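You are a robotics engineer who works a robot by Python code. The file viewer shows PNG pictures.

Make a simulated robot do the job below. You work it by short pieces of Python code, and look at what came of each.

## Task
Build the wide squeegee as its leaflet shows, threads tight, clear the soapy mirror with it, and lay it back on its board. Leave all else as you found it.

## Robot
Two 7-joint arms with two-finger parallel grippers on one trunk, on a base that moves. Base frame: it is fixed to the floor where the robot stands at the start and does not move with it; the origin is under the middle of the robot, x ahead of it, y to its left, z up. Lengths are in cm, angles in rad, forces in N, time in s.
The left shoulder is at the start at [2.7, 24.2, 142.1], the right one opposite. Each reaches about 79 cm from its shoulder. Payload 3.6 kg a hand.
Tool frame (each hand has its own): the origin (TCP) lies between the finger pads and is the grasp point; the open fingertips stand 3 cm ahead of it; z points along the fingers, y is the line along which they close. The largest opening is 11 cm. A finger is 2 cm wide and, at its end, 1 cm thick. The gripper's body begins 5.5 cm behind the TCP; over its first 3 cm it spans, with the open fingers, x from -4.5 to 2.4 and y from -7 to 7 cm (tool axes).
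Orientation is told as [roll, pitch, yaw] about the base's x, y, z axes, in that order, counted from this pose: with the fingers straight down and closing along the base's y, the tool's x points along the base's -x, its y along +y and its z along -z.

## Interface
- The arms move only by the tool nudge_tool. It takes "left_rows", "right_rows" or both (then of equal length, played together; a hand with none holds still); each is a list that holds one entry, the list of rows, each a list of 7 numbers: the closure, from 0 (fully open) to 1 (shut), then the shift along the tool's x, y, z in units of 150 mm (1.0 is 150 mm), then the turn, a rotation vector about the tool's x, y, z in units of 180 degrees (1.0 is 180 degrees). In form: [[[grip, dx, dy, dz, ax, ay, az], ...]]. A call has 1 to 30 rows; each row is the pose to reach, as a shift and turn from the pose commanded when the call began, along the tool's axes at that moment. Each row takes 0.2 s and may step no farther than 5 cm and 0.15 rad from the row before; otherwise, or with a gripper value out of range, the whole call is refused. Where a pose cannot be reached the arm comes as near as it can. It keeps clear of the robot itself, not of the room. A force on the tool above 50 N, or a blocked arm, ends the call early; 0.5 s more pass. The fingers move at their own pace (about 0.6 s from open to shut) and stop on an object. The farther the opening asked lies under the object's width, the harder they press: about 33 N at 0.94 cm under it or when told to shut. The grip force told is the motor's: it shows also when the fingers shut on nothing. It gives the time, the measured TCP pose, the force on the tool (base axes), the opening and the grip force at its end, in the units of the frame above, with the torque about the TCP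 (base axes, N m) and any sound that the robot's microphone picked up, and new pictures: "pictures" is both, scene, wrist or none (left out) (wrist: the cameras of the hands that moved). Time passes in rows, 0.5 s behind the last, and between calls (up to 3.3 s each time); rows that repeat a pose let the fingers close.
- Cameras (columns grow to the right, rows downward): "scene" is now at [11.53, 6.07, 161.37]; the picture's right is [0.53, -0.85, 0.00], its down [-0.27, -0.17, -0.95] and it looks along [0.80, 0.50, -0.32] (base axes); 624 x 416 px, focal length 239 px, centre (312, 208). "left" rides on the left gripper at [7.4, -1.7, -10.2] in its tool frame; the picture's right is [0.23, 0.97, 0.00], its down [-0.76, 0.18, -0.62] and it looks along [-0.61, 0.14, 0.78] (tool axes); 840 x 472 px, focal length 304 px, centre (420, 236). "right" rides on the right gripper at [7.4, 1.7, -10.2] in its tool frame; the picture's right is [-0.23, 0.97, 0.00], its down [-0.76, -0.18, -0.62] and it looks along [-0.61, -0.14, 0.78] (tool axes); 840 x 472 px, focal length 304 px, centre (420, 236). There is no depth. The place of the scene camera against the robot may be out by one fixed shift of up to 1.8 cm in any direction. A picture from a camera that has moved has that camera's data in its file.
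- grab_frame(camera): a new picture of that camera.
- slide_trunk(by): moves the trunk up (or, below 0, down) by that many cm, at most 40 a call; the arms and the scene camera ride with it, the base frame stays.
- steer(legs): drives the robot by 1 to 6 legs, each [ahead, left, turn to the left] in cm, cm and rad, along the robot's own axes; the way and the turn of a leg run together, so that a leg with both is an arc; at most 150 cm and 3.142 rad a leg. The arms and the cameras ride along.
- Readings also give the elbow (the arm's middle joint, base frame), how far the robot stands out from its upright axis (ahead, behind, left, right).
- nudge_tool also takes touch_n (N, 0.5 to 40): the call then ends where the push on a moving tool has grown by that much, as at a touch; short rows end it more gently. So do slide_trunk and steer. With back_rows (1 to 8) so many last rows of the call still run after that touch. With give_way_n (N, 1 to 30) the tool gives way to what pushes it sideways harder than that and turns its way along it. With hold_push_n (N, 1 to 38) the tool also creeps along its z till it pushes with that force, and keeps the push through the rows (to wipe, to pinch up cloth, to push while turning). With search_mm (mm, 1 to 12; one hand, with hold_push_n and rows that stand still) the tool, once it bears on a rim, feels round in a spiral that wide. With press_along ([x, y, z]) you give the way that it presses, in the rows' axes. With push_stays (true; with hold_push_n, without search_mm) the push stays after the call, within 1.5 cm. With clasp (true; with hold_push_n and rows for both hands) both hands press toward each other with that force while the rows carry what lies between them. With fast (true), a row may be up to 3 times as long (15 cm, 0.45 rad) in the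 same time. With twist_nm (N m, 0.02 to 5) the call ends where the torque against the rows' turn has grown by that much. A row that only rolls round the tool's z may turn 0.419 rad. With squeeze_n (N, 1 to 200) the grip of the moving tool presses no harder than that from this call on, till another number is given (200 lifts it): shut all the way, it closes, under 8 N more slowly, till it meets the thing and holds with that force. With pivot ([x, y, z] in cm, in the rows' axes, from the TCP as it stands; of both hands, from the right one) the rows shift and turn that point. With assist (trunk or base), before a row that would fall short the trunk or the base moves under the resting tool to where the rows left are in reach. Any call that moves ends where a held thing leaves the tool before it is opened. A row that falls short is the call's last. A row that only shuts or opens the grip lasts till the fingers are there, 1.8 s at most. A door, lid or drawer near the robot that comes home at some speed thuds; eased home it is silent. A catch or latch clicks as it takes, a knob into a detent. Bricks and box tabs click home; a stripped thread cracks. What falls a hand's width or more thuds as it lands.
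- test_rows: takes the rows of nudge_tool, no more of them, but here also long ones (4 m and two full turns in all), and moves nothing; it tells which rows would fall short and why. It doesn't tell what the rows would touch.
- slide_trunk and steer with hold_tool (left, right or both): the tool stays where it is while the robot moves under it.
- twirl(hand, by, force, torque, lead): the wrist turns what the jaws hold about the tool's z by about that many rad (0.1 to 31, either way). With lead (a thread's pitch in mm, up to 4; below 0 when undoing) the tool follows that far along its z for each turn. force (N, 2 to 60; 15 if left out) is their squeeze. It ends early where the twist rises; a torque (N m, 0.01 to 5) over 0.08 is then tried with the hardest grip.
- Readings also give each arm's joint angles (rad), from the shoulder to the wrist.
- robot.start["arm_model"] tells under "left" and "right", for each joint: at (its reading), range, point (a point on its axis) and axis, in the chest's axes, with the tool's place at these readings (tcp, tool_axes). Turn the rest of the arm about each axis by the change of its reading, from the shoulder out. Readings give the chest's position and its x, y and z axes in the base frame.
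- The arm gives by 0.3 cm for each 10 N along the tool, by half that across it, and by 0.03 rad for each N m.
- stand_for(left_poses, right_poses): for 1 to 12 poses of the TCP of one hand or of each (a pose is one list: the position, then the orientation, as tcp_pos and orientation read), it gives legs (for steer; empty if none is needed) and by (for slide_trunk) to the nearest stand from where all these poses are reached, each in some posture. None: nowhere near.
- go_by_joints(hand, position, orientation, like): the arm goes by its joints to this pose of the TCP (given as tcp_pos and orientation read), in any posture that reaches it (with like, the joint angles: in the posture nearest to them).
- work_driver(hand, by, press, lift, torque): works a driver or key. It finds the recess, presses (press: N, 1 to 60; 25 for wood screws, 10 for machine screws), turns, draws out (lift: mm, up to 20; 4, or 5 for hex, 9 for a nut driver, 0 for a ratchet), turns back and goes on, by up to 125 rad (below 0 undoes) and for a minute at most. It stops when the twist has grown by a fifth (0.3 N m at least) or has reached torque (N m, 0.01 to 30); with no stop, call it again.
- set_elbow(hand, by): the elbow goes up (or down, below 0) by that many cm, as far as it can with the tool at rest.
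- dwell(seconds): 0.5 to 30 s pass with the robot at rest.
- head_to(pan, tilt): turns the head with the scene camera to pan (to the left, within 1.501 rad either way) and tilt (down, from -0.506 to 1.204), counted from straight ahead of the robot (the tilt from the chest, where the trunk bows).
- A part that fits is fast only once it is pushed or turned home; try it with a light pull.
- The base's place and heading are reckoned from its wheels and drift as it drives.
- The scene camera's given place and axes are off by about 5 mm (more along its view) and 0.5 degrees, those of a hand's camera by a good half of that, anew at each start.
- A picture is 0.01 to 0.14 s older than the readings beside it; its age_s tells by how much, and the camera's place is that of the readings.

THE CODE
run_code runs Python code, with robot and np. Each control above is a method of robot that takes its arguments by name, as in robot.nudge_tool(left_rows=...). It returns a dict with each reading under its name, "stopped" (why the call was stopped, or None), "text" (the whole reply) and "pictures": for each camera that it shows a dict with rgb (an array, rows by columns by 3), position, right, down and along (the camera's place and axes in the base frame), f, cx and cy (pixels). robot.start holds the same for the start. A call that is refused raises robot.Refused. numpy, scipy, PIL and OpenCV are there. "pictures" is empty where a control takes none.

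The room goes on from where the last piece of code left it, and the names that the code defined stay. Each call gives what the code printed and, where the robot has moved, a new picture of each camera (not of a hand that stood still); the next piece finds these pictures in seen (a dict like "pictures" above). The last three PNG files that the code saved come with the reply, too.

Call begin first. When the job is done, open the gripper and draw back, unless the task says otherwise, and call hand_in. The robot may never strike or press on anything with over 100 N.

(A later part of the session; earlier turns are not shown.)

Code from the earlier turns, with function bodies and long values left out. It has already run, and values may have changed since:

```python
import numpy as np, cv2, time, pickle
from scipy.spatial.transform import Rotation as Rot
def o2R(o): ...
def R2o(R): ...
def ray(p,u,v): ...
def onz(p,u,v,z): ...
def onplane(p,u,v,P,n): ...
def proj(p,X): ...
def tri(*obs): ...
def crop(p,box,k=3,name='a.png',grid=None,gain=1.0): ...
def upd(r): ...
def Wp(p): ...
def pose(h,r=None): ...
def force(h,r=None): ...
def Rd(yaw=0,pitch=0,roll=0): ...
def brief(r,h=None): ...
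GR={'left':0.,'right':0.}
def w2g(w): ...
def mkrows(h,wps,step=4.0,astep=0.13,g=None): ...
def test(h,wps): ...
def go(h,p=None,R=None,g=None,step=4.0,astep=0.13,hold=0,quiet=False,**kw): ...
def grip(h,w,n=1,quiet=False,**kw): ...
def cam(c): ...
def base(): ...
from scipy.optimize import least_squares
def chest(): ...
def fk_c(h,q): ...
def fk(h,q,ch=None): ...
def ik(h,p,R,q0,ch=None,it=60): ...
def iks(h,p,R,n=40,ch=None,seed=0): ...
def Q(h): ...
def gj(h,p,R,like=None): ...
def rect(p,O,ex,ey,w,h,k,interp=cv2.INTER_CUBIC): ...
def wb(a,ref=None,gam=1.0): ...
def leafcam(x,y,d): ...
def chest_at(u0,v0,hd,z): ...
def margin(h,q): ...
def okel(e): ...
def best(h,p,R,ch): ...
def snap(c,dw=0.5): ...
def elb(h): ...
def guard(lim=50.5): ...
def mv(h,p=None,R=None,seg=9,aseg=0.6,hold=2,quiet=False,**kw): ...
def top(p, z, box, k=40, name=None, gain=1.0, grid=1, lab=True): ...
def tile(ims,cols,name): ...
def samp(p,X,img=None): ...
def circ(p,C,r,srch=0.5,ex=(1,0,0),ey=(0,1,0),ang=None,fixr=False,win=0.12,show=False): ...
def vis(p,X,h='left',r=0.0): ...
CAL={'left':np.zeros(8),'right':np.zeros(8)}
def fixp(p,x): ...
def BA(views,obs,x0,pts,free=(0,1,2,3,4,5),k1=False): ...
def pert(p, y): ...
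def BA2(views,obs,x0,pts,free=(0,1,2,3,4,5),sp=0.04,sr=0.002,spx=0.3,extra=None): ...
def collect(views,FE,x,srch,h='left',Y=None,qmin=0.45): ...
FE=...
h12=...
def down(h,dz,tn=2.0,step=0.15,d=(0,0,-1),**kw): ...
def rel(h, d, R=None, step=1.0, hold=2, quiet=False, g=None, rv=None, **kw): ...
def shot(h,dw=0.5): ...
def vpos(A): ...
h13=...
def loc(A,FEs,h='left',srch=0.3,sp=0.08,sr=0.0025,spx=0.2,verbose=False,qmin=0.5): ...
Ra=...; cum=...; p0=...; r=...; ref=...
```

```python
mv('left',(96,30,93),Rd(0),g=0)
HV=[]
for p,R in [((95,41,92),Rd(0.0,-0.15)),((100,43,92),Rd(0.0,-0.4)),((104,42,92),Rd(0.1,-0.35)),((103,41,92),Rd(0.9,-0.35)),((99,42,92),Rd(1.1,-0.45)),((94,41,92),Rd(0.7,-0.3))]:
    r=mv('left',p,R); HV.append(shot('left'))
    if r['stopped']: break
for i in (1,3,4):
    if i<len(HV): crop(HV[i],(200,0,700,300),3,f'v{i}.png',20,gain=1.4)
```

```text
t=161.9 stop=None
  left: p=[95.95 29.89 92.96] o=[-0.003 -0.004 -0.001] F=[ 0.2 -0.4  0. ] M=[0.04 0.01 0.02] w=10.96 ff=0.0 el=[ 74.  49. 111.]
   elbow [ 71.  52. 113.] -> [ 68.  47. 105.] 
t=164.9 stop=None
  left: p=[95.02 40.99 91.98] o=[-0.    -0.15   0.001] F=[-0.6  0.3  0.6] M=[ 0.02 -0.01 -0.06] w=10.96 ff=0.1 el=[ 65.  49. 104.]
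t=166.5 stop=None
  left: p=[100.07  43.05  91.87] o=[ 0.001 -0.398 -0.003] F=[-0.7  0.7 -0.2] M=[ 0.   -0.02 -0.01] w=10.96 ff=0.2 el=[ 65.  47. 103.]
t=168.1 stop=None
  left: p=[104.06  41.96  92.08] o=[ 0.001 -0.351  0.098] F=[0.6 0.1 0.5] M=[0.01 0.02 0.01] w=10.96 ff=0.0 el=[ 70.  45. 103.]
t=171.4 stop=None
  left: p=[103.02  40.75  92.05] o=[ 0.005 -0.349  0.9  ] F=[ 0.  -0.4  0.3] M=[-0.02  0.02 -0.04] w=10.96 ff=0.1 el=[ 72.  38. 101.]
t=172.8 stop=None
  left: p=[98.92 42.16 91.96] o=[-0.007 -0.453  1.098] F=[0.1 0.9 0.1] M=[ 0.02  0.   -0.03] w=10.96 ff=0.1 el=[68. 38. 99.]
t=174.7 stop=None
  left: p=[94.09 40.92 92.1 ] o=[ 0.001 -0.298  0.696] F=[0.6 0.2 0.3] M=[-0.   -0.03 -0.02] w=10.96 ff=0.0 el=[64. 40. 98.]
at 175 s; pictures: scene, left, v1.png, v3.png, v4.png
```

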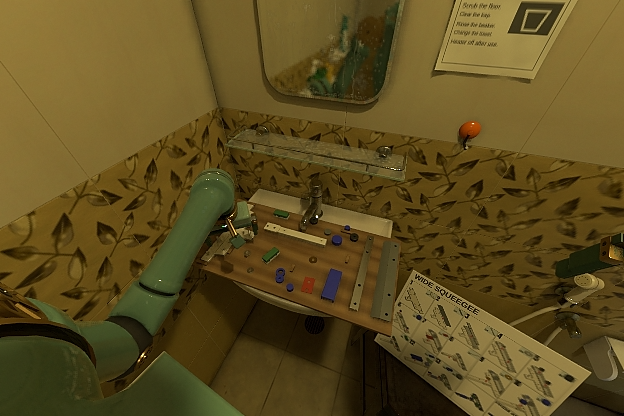

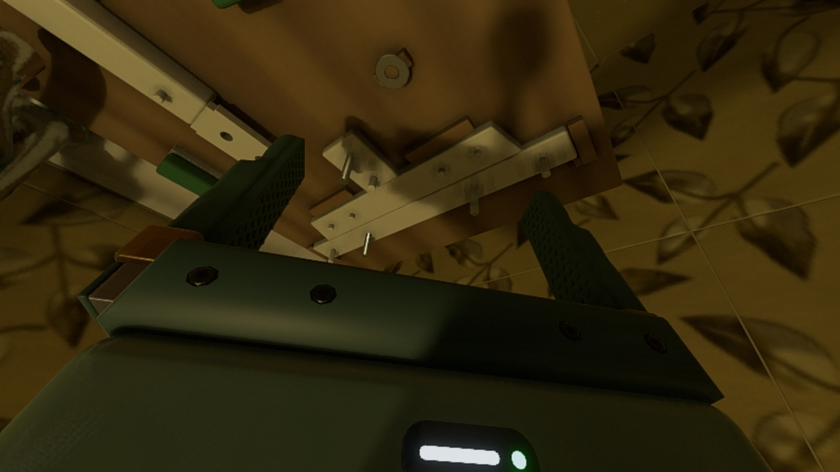

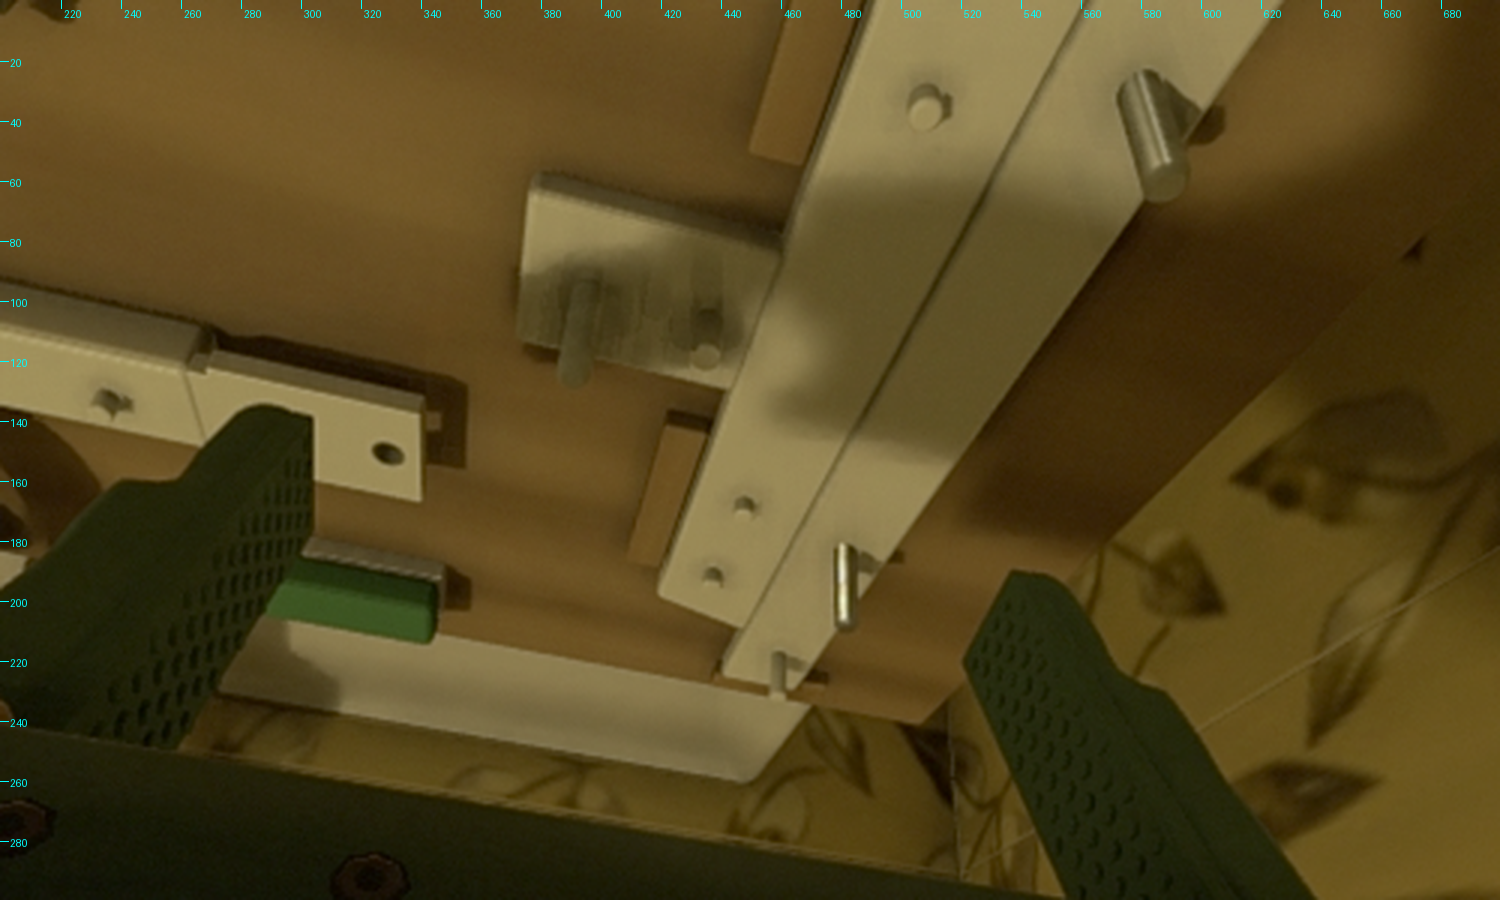

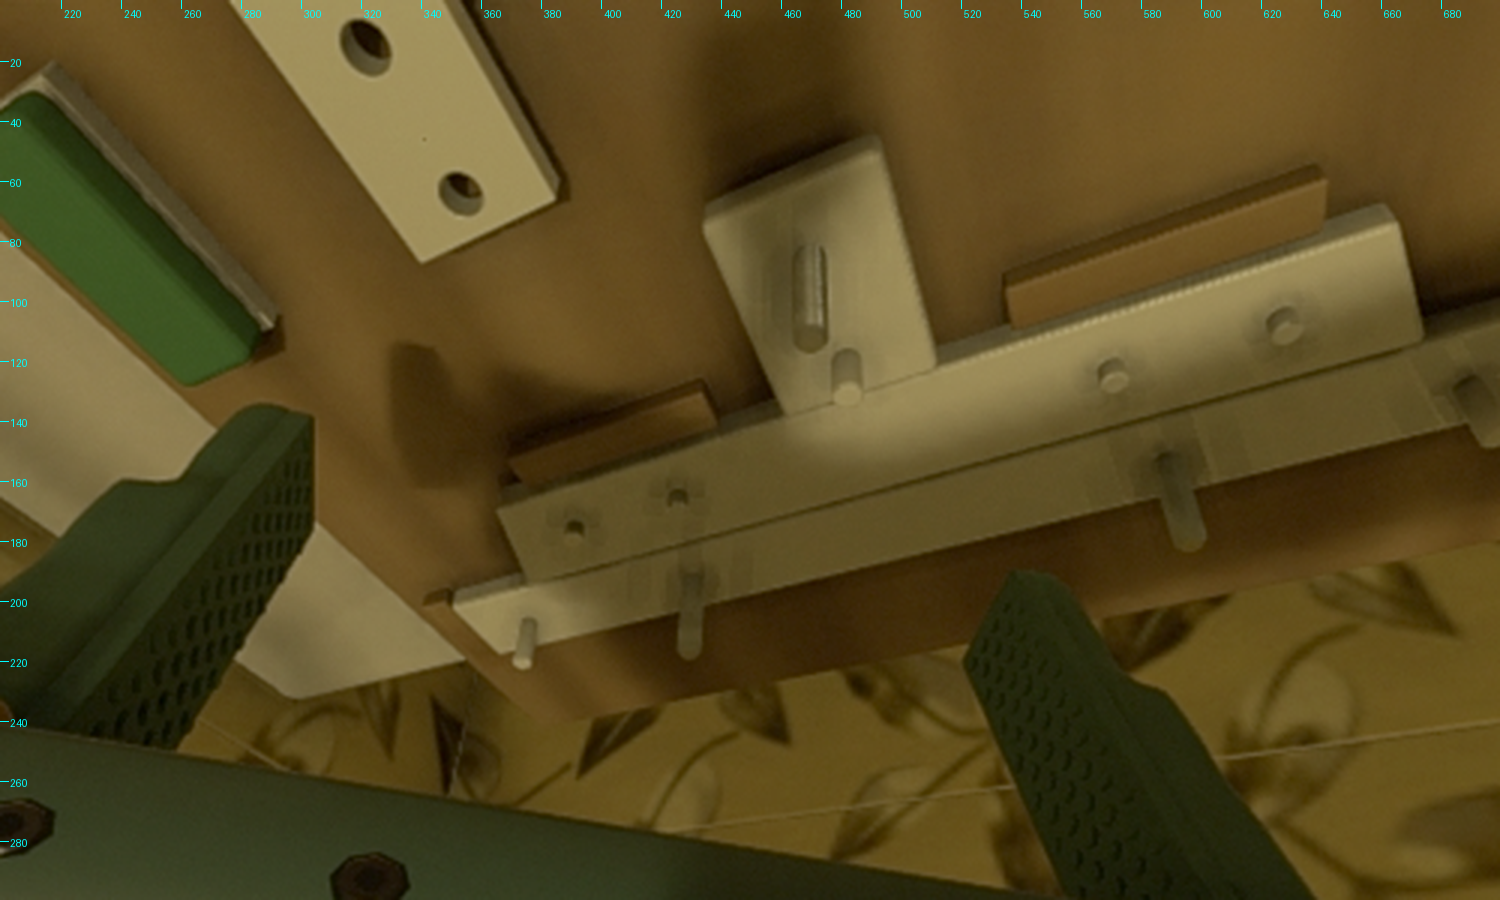

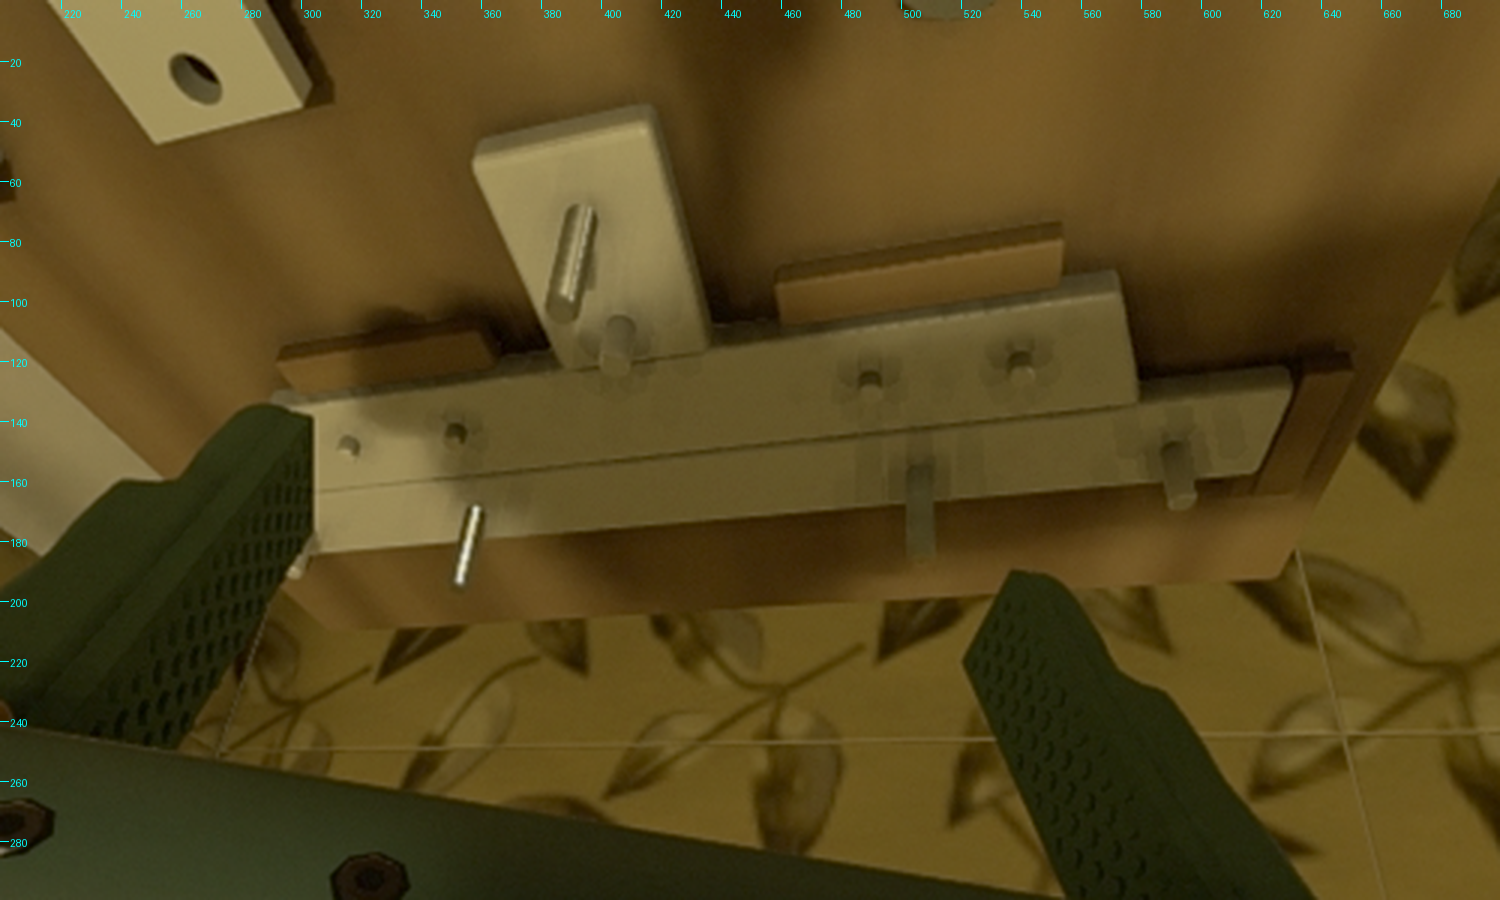

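```python
picks={1:dict(S1=(588.3,60),S2=(482,207.3),P2=(459.3,231),TS=(391,124),TP=(435,118.7),q2=(509,37.7),q3=(447.7,169.3),q4=(437.3,193.3),cA=(419.3,198),cB=(441,222.7),hA=(340,166.3),hB=(340.7,135.5)),
3:dict(S1=(596,179),S2=(429.7,216),P2=(374,220),TS=(470,112.7),TP=(482.3,130.3),q1=(628.7,110),q2=(571.3,126.7),q3=(425.7,167.7),q4=(391.3,177.7),cA=(366,170),cB=(351,201.5),hA=(340.3,87.3),hB=(385.3,66)),
4:dict(S1=(507,183.3),S2=(353.3,194.3),P1=(593.7,166.3),TS=(387,103.3),TP=(405,121.3),q1=(540.3,124),q2=(490,130),q3=(351.7,146.7),q4=(315.7,150),hA=(252,48),hB=(300.7,35.3))}
names=sorted(set(k for d in picks.values() for k in d))
HP={}
for k in names:
    o=[(HV[i],*picks[i][k]) for i in picks if k in picks[i]]
    if len(o)>1: X,e=tri(*o); HP[k]=X; print(k,X,e)
HP['P1']=np.array([90.3,HP['S1'][1],HP['P2'][2]])
ims=[top(HV[i],83.7,(86,114,37,53),36,None,1.4,1) for i in(0,2,5)]
tile(ims,3,'a.png')
```

```text
P2 [111.724  48.415  85.04 ] [0.01, 0.01]
S1 [95.514 48.393 85.892] [0.07, 0.04, 0.1]
S2 [106.5    48.376  85.91 ] [0.04, 0.06, 0.09]
TP [100.999  43.371  84.706] [0.06, 0.05, 0.09]
TS [101.007  41.088  85.943] [0.02, 0.05, 0.07]
cA [109.998  44.328  83.672] [0.01, 0.01]
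cB [113.571  47.195  83.418] [0.05, 0.05]
hA [107.113  38.046  84.418] [0.02, 0.05, 0.07]
hB [104.397  38.099  84.241] [0.03, 0.05, 0.03]
q1 [93.419 46.103 83.382] [0.02, 0.02]
q2 [96.396 45.512 84.044] [0.07, 0.03, 0.1]
q3 [105.603  45.479  83.975] [0.02, 0.06, 0.07]
q4 [108.437  45.47   83.964] [0.05, 0.03, 0.07]
at 175 s; pictures: a.png
```

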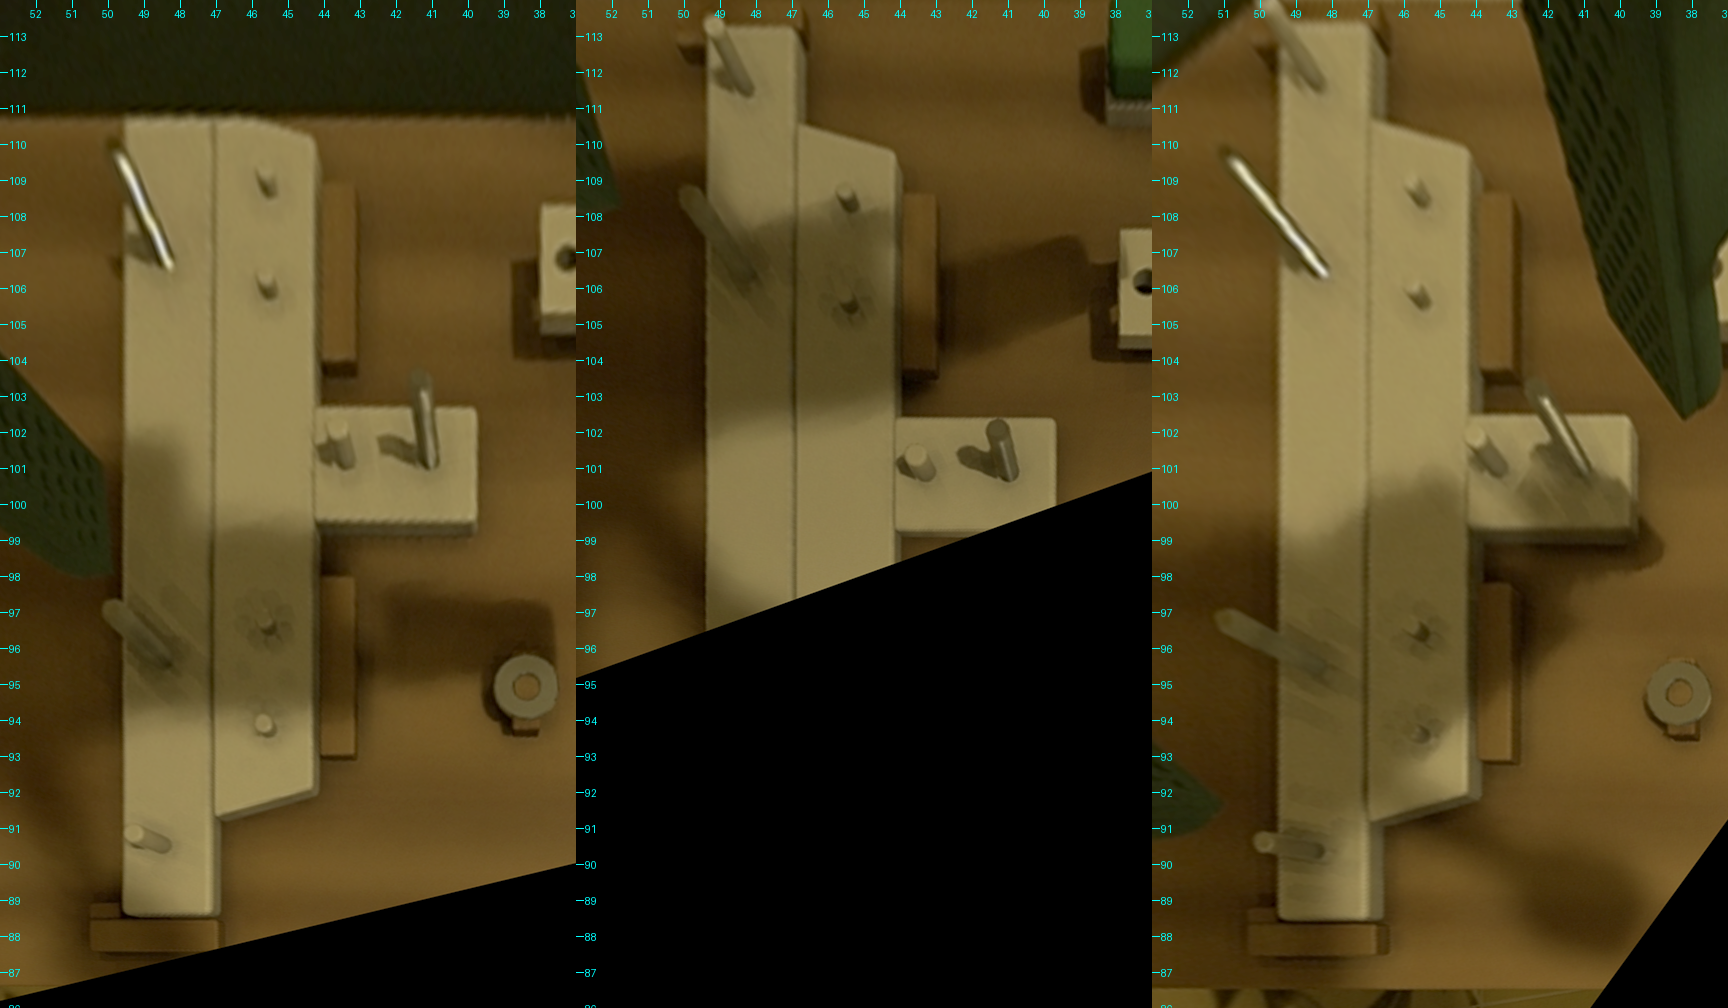

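```python
mv('left',(97,40,98),Rd(0.2,-0.1))
plan=[((90,-8,104),Rd(0.3,-0.2)),((92,2,98),Rd(0.0,-0.1)),((99,4,96),Rd(0.2,-0.3)),((94,8,97),Rd(0.8,-0.1)),((98,4,95),Rd(1.4,-0.5)),((93,14,96),Rd(0.6,-0.4)),((92,12,96),Rd(1.5,-0.3))]
test('right',plan)
for m,q,e in iks('right',(94,8,97),Rd(0.8,-0.1),n=30)[:8]: print(round(m,2),q,e.round())
print(Q('right'))
```

```text
t=176.8 stop=None
  left: p=[96.92 40.01 97.95] o=[ 0.004 -0.1    0.204] F=[ 0.8  0.2 -0.3] M=[-0.02 -0.02  0.02] w=10.96 ff=0.0 el=[ 70.  48. 106.]
every row is in reach
0.3 [ 1.275 -0.106 -1.398  1.26   1.708 -1.886  0.966] [ 79. -19. 115.]
0.02 [ 0.799 -0.38  -0.695  1.26   1.204 -2.479  0.874] [ 71. -10. 106.]
0.02 [ 0.797 -0.381 -0.692  1.26   2.404  2.48   2.075] [ 71. -10. 106.]
0.02 [ 1.181 -0.129 -1.268  1.26  -2.842  2.014  2.782] [ 78. -18. 113.]
0.02 [ 0.797 -0.381 -0.693  1.26   1.201 -2.48   0.873] [ 71. -10. 106.]
0.02 [ 1.181 -0.129 -1.268  1.26  -2.842  2.014  2.782] [ 78. -18. 113.]
0.02 [ 1.181 -0.129 -1.268  1.26  -2.842  2.014  2.782] [ 78. -18. 113.]
[ 2.004  0.96  -1.679  2.272  2.    -1.777  1.876]
at 177 s; pictures: scene, left
```

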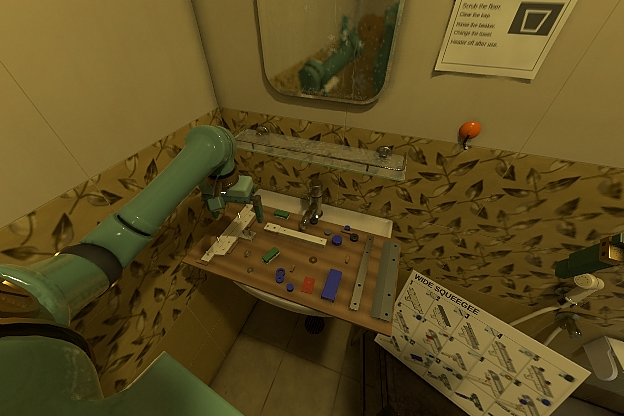

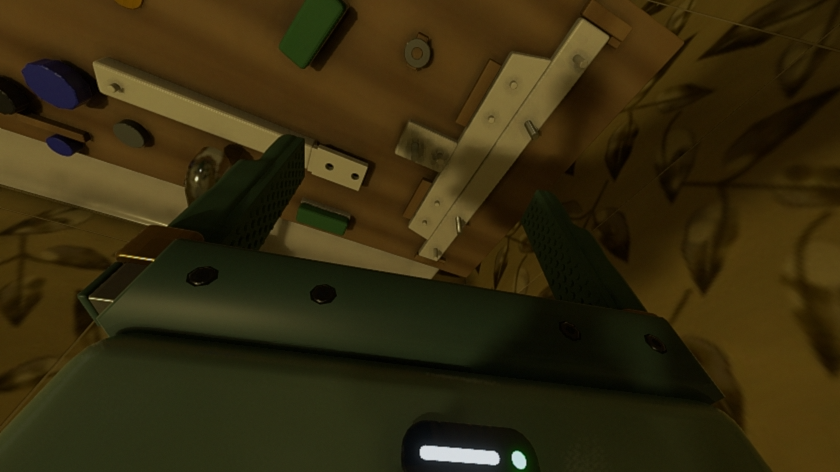

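```python
RV=[]
for p,R in plan:
    r=mv('right',p,R); RV.append(snap('right'))
    if r['stopped']: break
for i in (2,4,6):
    if i<len(RV): crop(RV[i],(0,0,840,320),1.8,f'v{i}.png',gain=1.4)
```

```text
t=180.4 stop=None
  right: p=[ 89.97  -8.02 104.05] o=[ 0.006 -0.201  0.29 ] F=[-0.1 -0.2 -0.2] M=[-0.01  0.01 -0.03] w=11.02 ff=0.0 el=[ 77. -36. 126.]
t=182.7 stop=None
  right: p=[91.97  1.96 98.07] o=[ 0.001 -0.103 -0.   ] F=[ 1.  -0.8 -0.2] M=[ 0.03  0.01 -0.01] w=11.02 ff=0.0 el=[ 80. -25. 123.]
t=184.3 stop=None
  right: p=[99.06  4.06 96.05] o=[-0.003 -0.298  0.202] F=[ 0.4 -0.1  0.6] M=[-0.02  0.01  0.01] w=11.02 ff=0.0 el=[ 80. -22. 120.]
t=187.0 stop=None
  right: p=[94.08  8.09 96.99] o=[-0.    -0.099  0.801] F=[ 0.3  0.8 -0.1] M=[ 0.   -0.02  0.03] w=11.02 ff=0.1 el=[ 80. -19. 120.]
t=189.8 stop=None
  right: p=[97.93  4.05 94.91] o=[ 0.003 -0.505  1.392] F=[ 0.6  0.8 -0.7] M=[ 0.01  0.03 -0.01] w=11.02 ff=0.1 el=[ 78. -27. 114.]
t=193.2 stop=None
  right: p=[93.06 14.   95.92] o=[ 0.001 -0.398  0.606] F=[-0.4 -0.4 -0.6] M=[ 0.02 -0.02  0.01] w=11.02 ff=0.0 el=[ 79. -18. 116.]
t=196.3 stop=None
  right: p=[92.   12.05 95.84] o=[ 0.002 -0.299  1.502] F=[ 0.6 -0.  -0.1] M=[ 0.03 -0.02 -0.01] w=11.02 ff=0.1 el=[ 79. -20. 115.]
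at 197 s; pictures: scene, right, v2.png, v4.png, v6.png
```

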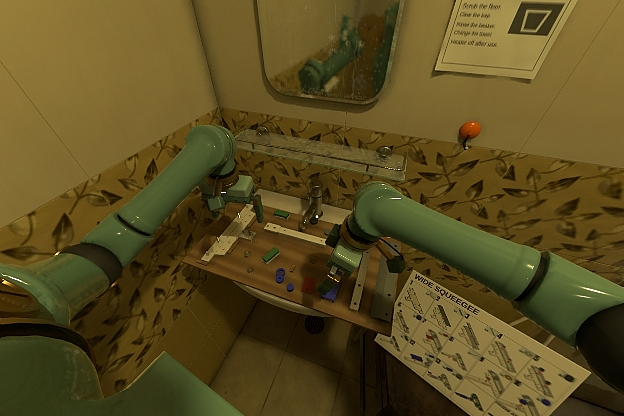

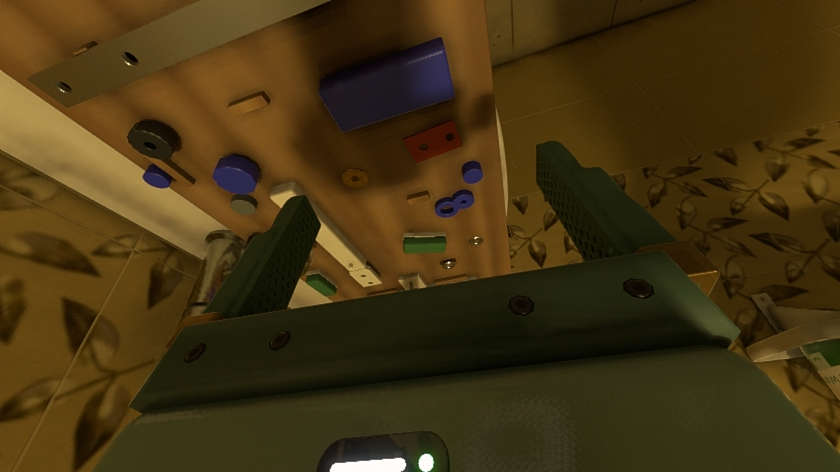

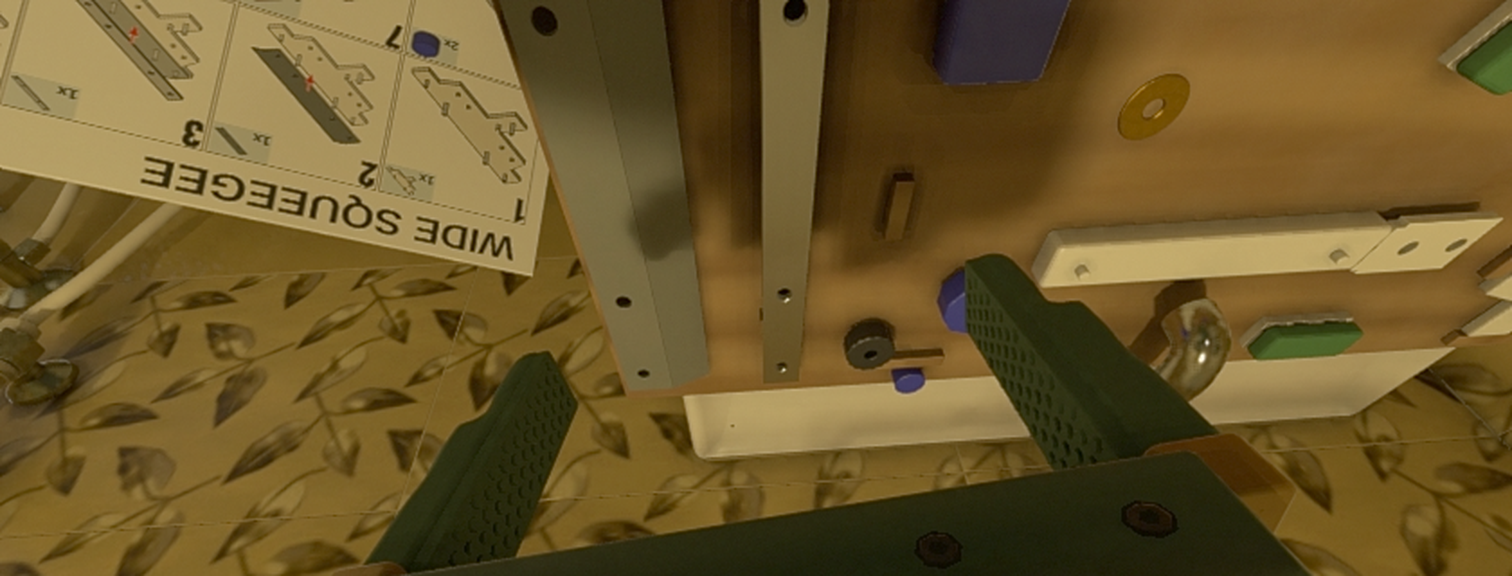

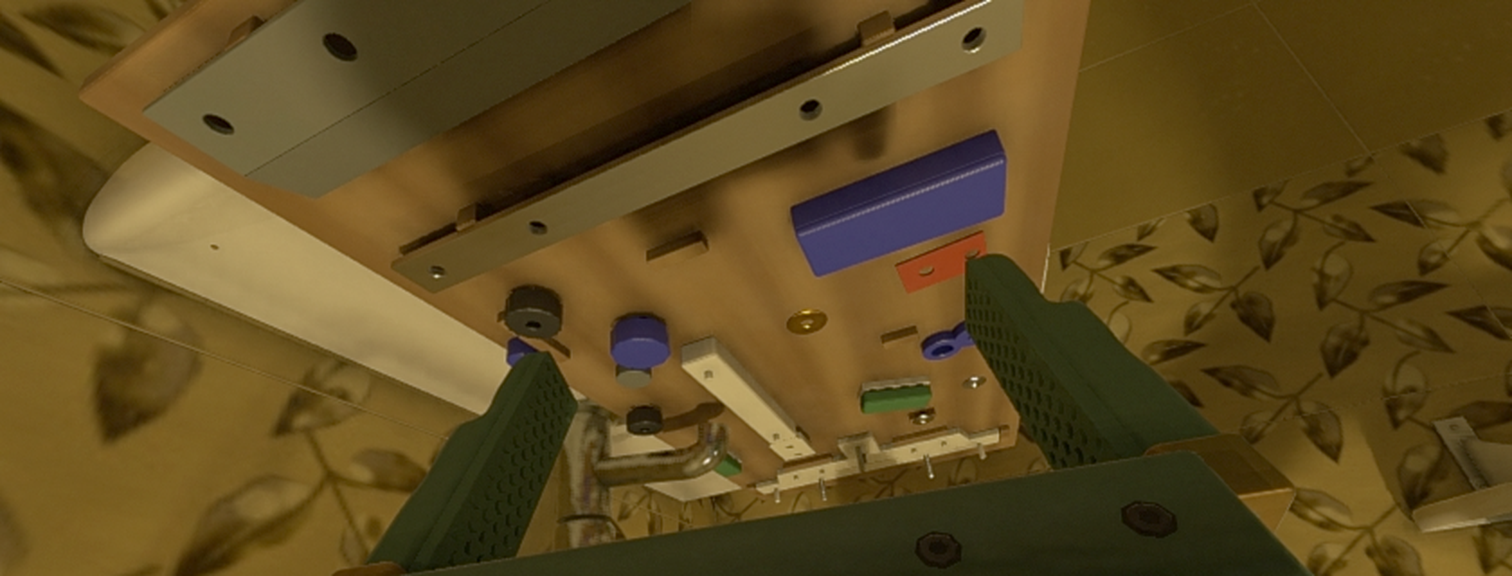

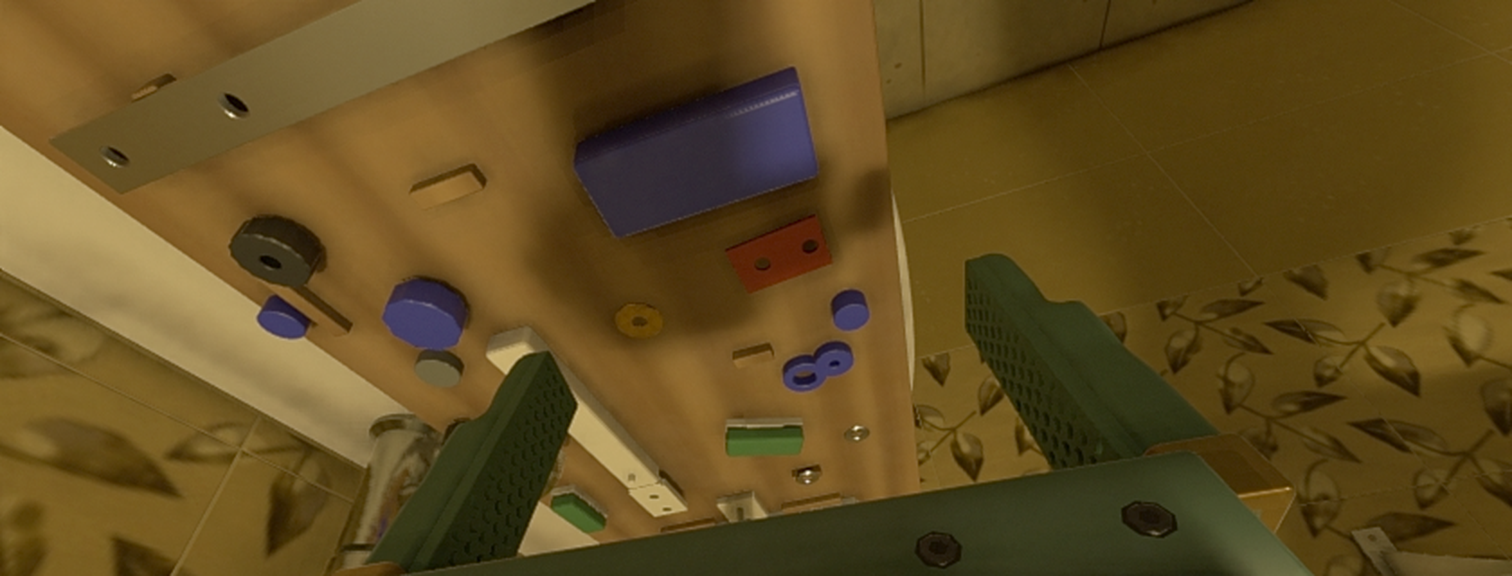

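```python
xr=np.zeros(8); Yr=None
for it in range(3):
    OBr=collect(RV,FE,xr,0.5 if it==0 else 0.15,h='right',Y=Yr); P={k:np.array(FE[k][0]) for k in set(o[0] for o in OBr)}
    Br=BA2(RV,OBr,xr,P,sp=0.07,extra=lambda P:np.concatenate([(P[k]-FE[k][0])/0.05 for k in sorted(P)])); xr,Yr=Br['x'],Br['Y']
    print(len(OBr),xr,Br['sd'],np.median(np.linalg.norm(Br['r'],axis=1)))
for i in Yr: print(i,sum(o[1]==i for o in OBr),Yr[i][:3],Yr[i][3:]*1000)
for k in sorted(P): print(k,Br['P'][k]-FE[k][0])
CAL['right']=xr.copy()
RVc=[pert(fixp(p,xr),Yr.get(i,np.zeros(6))) for i,p in enumerate(RV)]
mv('right',(90,0,92),Rd(0.0,-0.7))
A=shot('right'); A,_,_=loc(A,FE,'right',verbose=True); RVc.append(A)
crop(A,(250,0,650,200),4,'a.png',10,1.4)
tile([top(RVc[i],84.12,(87,115,-4,10),36,None,1.4,1) for i in(1,2,3)],3,'b.png')
```

```text
66 [-0.02  -0.03   0.198 -0.001  0.004  0.004  0.     0.   ] [0.045 0.049 0.04  0.001 0.001 0.001] 0.09493936204279456
67 [-0.014 -0.036  0.201 -0.001  0.004  0.004  0.     0.   ] [0.044 0.05  0.04  0.001 0.001 0.001] 0.08967708967579102
63 [-0.016 -0.036  0.201 -0.001  0.004  0.004  0.     0.   ] [0.045 0.05  0.041 0.001 0.001 0.001] 0.08926303389886943
0 12 [-0.077 -0.015  0.024] [-0.173  1.049  0.713]
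1 10 [ 0.038 -0.017 -0.008] [-0.166 -0.487  0.495]
2 7 [-0.026 -0.043  0.063] [ 0.188 -0.125  0.786]
3 7 [ 0.004  0.117 -0.078] [ 0.866  0.579 -0.228]
4 8 [-0.04   0.033  0.09 ] [ 1.388  0.007 -1.243]
5 11 [-0.013 -0.049 -0.141] [-0.646  0.525 -0.855]
6 8 [ 0.029  0.    -0.002] [-0.015  0.145  0.276]
b1 [ 0.002 -0.009  0.004]
b2 [0.012 0.006 0.008]
b3 [0.002 0.015 0.018]
b4 [-0.001  0.019  0.003]
brass [ 0.001 -0.002 -0.005]
cap [0.002 0.021 0.005]
eye [-0.006 -0.001  0.009]
g1 [ 0.003  0.01  -0.002]
g2 [-0.007 -0.017 -0.003]
h1 [ 0.003 -0.     0.002]
h2 [ 0.008  0.    -0.002]
s1 [ 0.002 -0.025 -0.022]
s2 [ 0.018 -0.022  0.007]
s3 [0.005 0.001 0.005]
s4 [-0.005  0.002 -0.018]
t=200.7 stop=None
  right: p=[90.23  0.11 92.1 ] o=[ 0.003 -0.703 -0.005] F=[-0.5  0.1 -0.6] M=[ 0.01 -0.01  0.02] w=11.02 ff=0.0 el=[ 73. -29. 107.]
   loc [('s1', 0.08), ('s2', 0.3), ('b1', 0.14), ('b2', 0.31), ('b4', 0.11)] [-0.121 -0.006 -0.023] [ 1.218  2.544 -1.581]
at 201 s; pictures: scene, right, a.png, b.png
```

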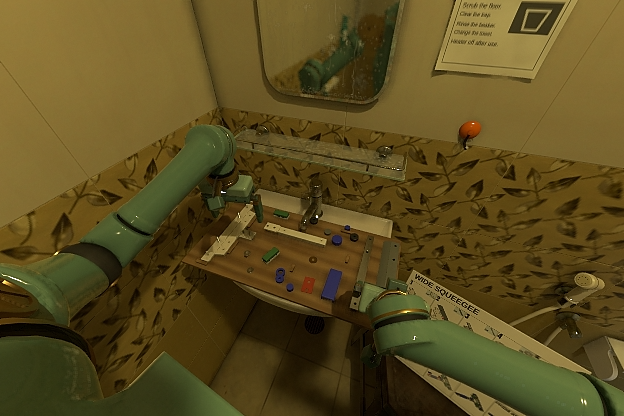

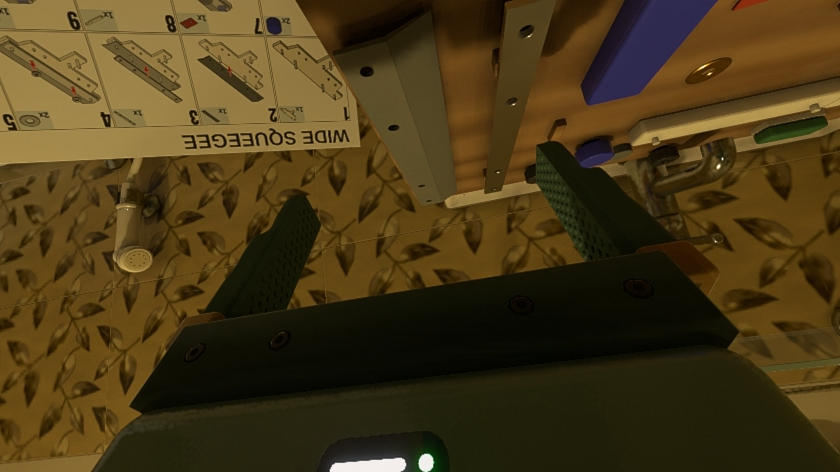

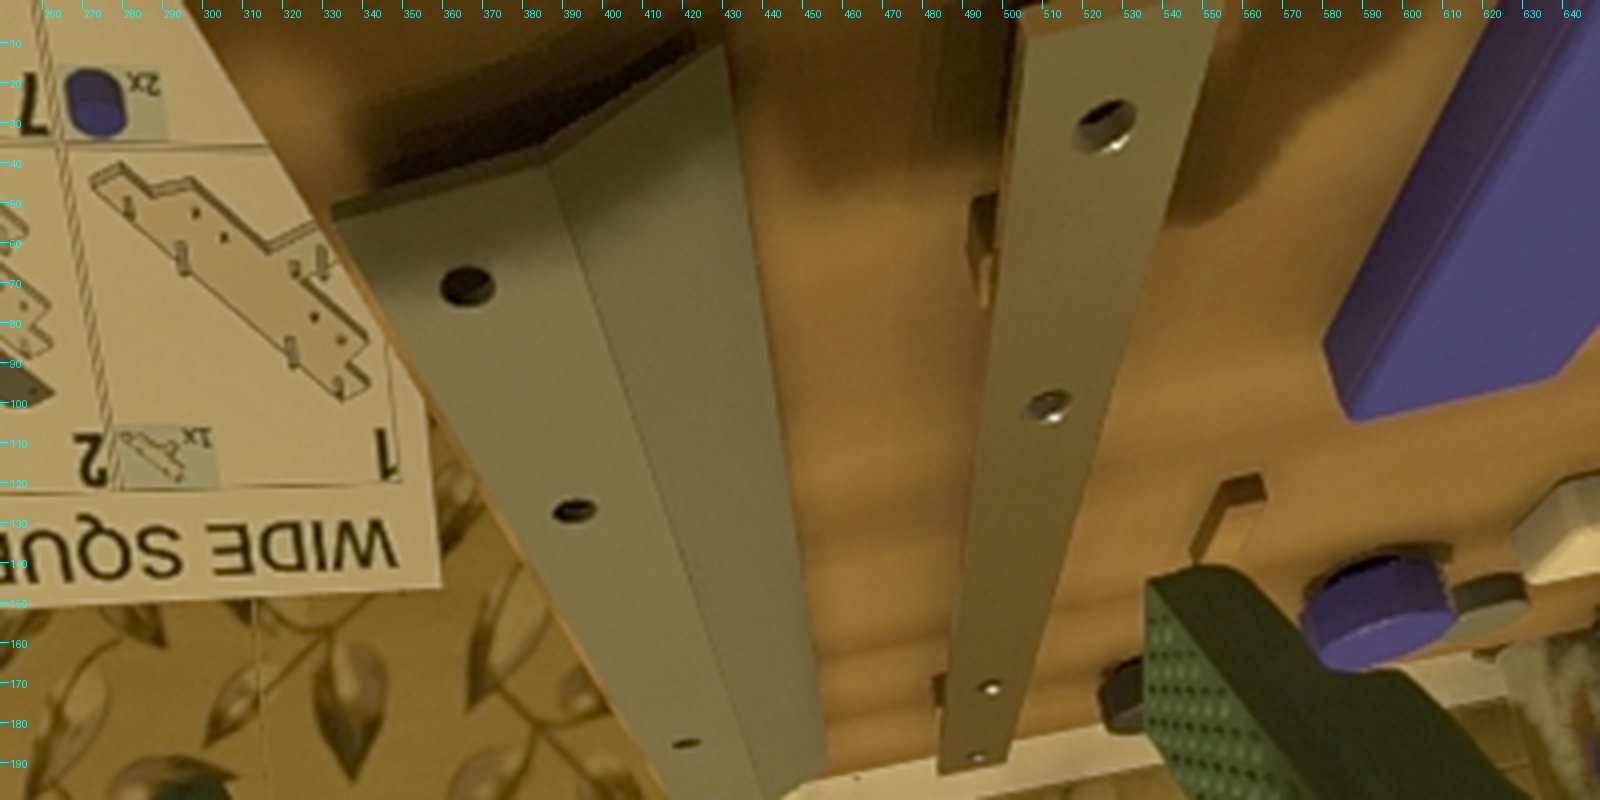

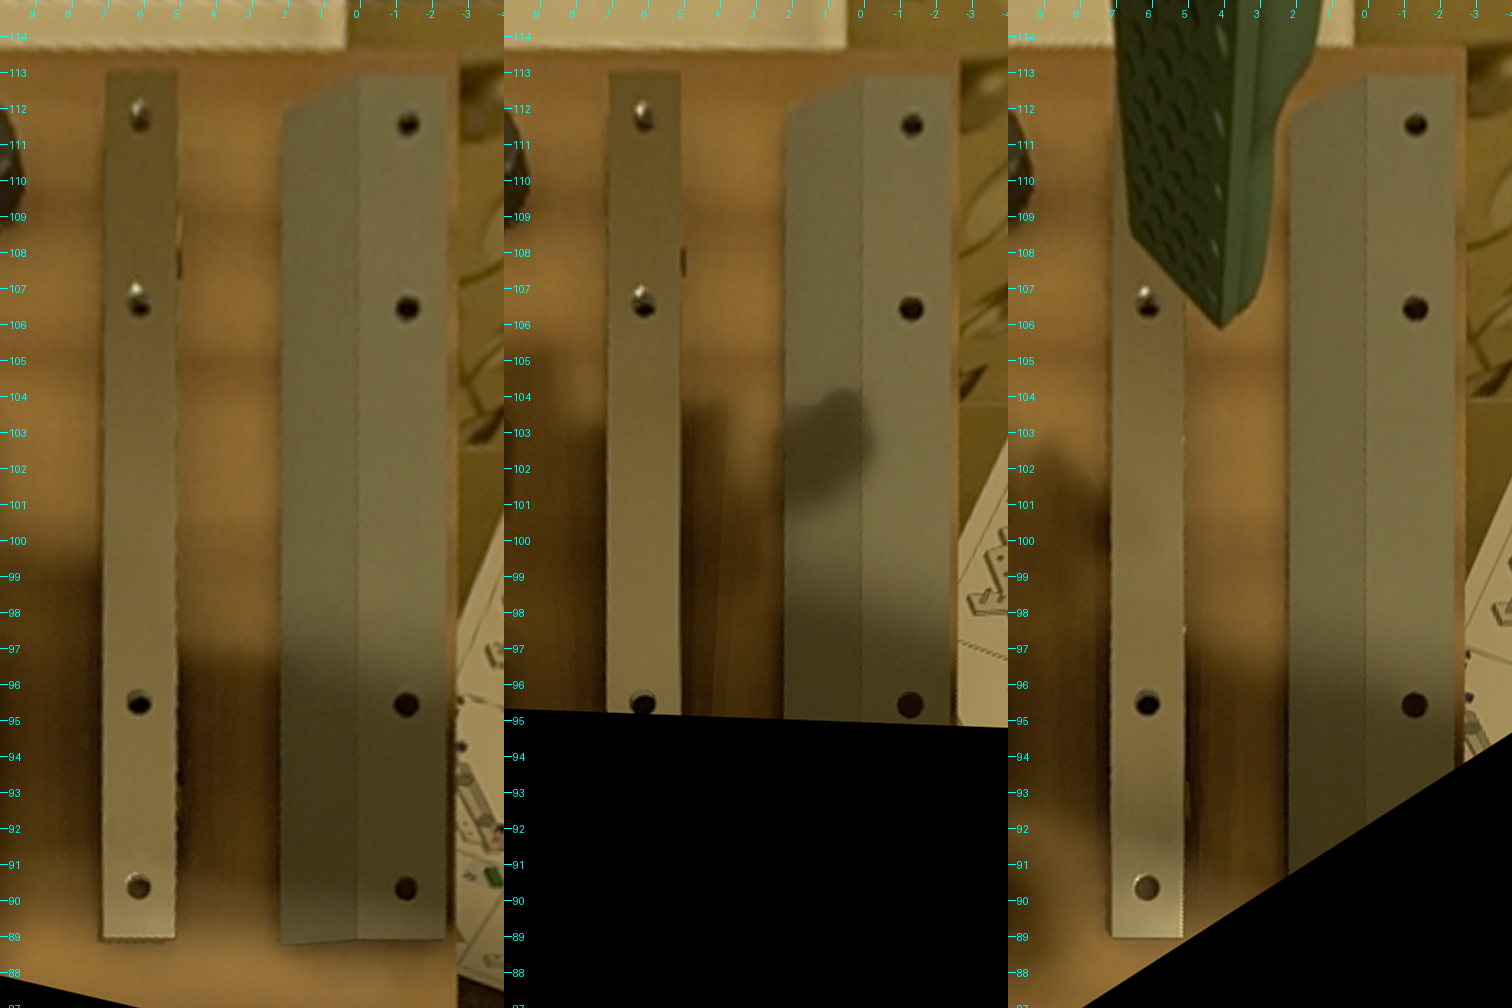

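```python
print('lip corner',onplane(A,430.5,10.5,(88.93,0,0),(1,0,0)),'bend',onplane(A,386,40,(88.93,0,0),(1,0,0)),'rear top',onplane(A,333,55,(88.93,0,0),(1,0,0)),'rear bot',onplane(A,332.7,51,(88.93,0,0),(1,0,0)))
mv('right',(86,-12,100),Rd(0.0,-0.5))
mv('right',(86,-28,104),Rd(0.2,-0.4))
test('left',[((96,20,98),Rd(0)),((99.5,0,93),Rd(0)),((99.5,0,86),Rd(0))])
mv('left',(96,20,98),Rd(0),g=w2g(6.2))
mv('left',(99.6,-0.1,90),Rd(-0.004))
A=shot('left'); A,y,_=loc(A,FE,verbose=True); print(A['tp'],R2o(A['tR']),Q('left'))
```

```text
lip corner [88.93   2.166 83.272] bend [88.93   0.087 84.091] rear top [88.93  -2.339 84.086] rear bot [88.93  -2.332 83.88 ]
t=203.7 stop=None
  right: p=[ 85.87 -12.11  99.97] o=[-0.    -0.496 -0.006] F=[ 0.5 -0.1 -0.6] M=[ 0.   -0.02 -0.04] w=11.02 ff=0.1 el=[ 70. -40. 113.]
t=206.5 stop=None
  right: p=[ 85.97 -28.05 104.03] o=[ 0.001 -0.4    0.199] F=[0.6 0.1 0. ] M=[0.01 0.01 0.02] w=11.02 ff=0.0 el=[ 58. -50. 120.]
every row is in reach
t=209.7 stop=None
  left: p=[95.96 20.   97.91] o=[-0.004  0.002 -0.   ] F=[ 0.7  0.2 -1. ] M=[0.02 0.02 0.04] w=6.18 ff=0.0 el=[ 79.  42. 109.]
t=213.0 stop=None
  left: p=[99.68  0.08 90.03] o=[ 0.001 -0.002 -0.012] F=[ 0.5  0.4 -0.4] M=[-0.03 -0.01  0.01] w=6.18 ff=0.1 el=[ 81.  22. 107.]
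   loc [('brass', 0.3), ('h1', 0.25), ('s2', 0.94), ('s3', 0.25), ('b2', 0.31), ('b3', 0.05)] [-0.13   0.005  0.013] [ 0.488  2.158 -1.144]
[99.552  0.053 90.043] [ 0.    -0.001 -0.013] [ 0.937  0.031 -0.883  1.169  1.391 -2.155  1.679]
at 214 s; pictures: scene, right, left
```

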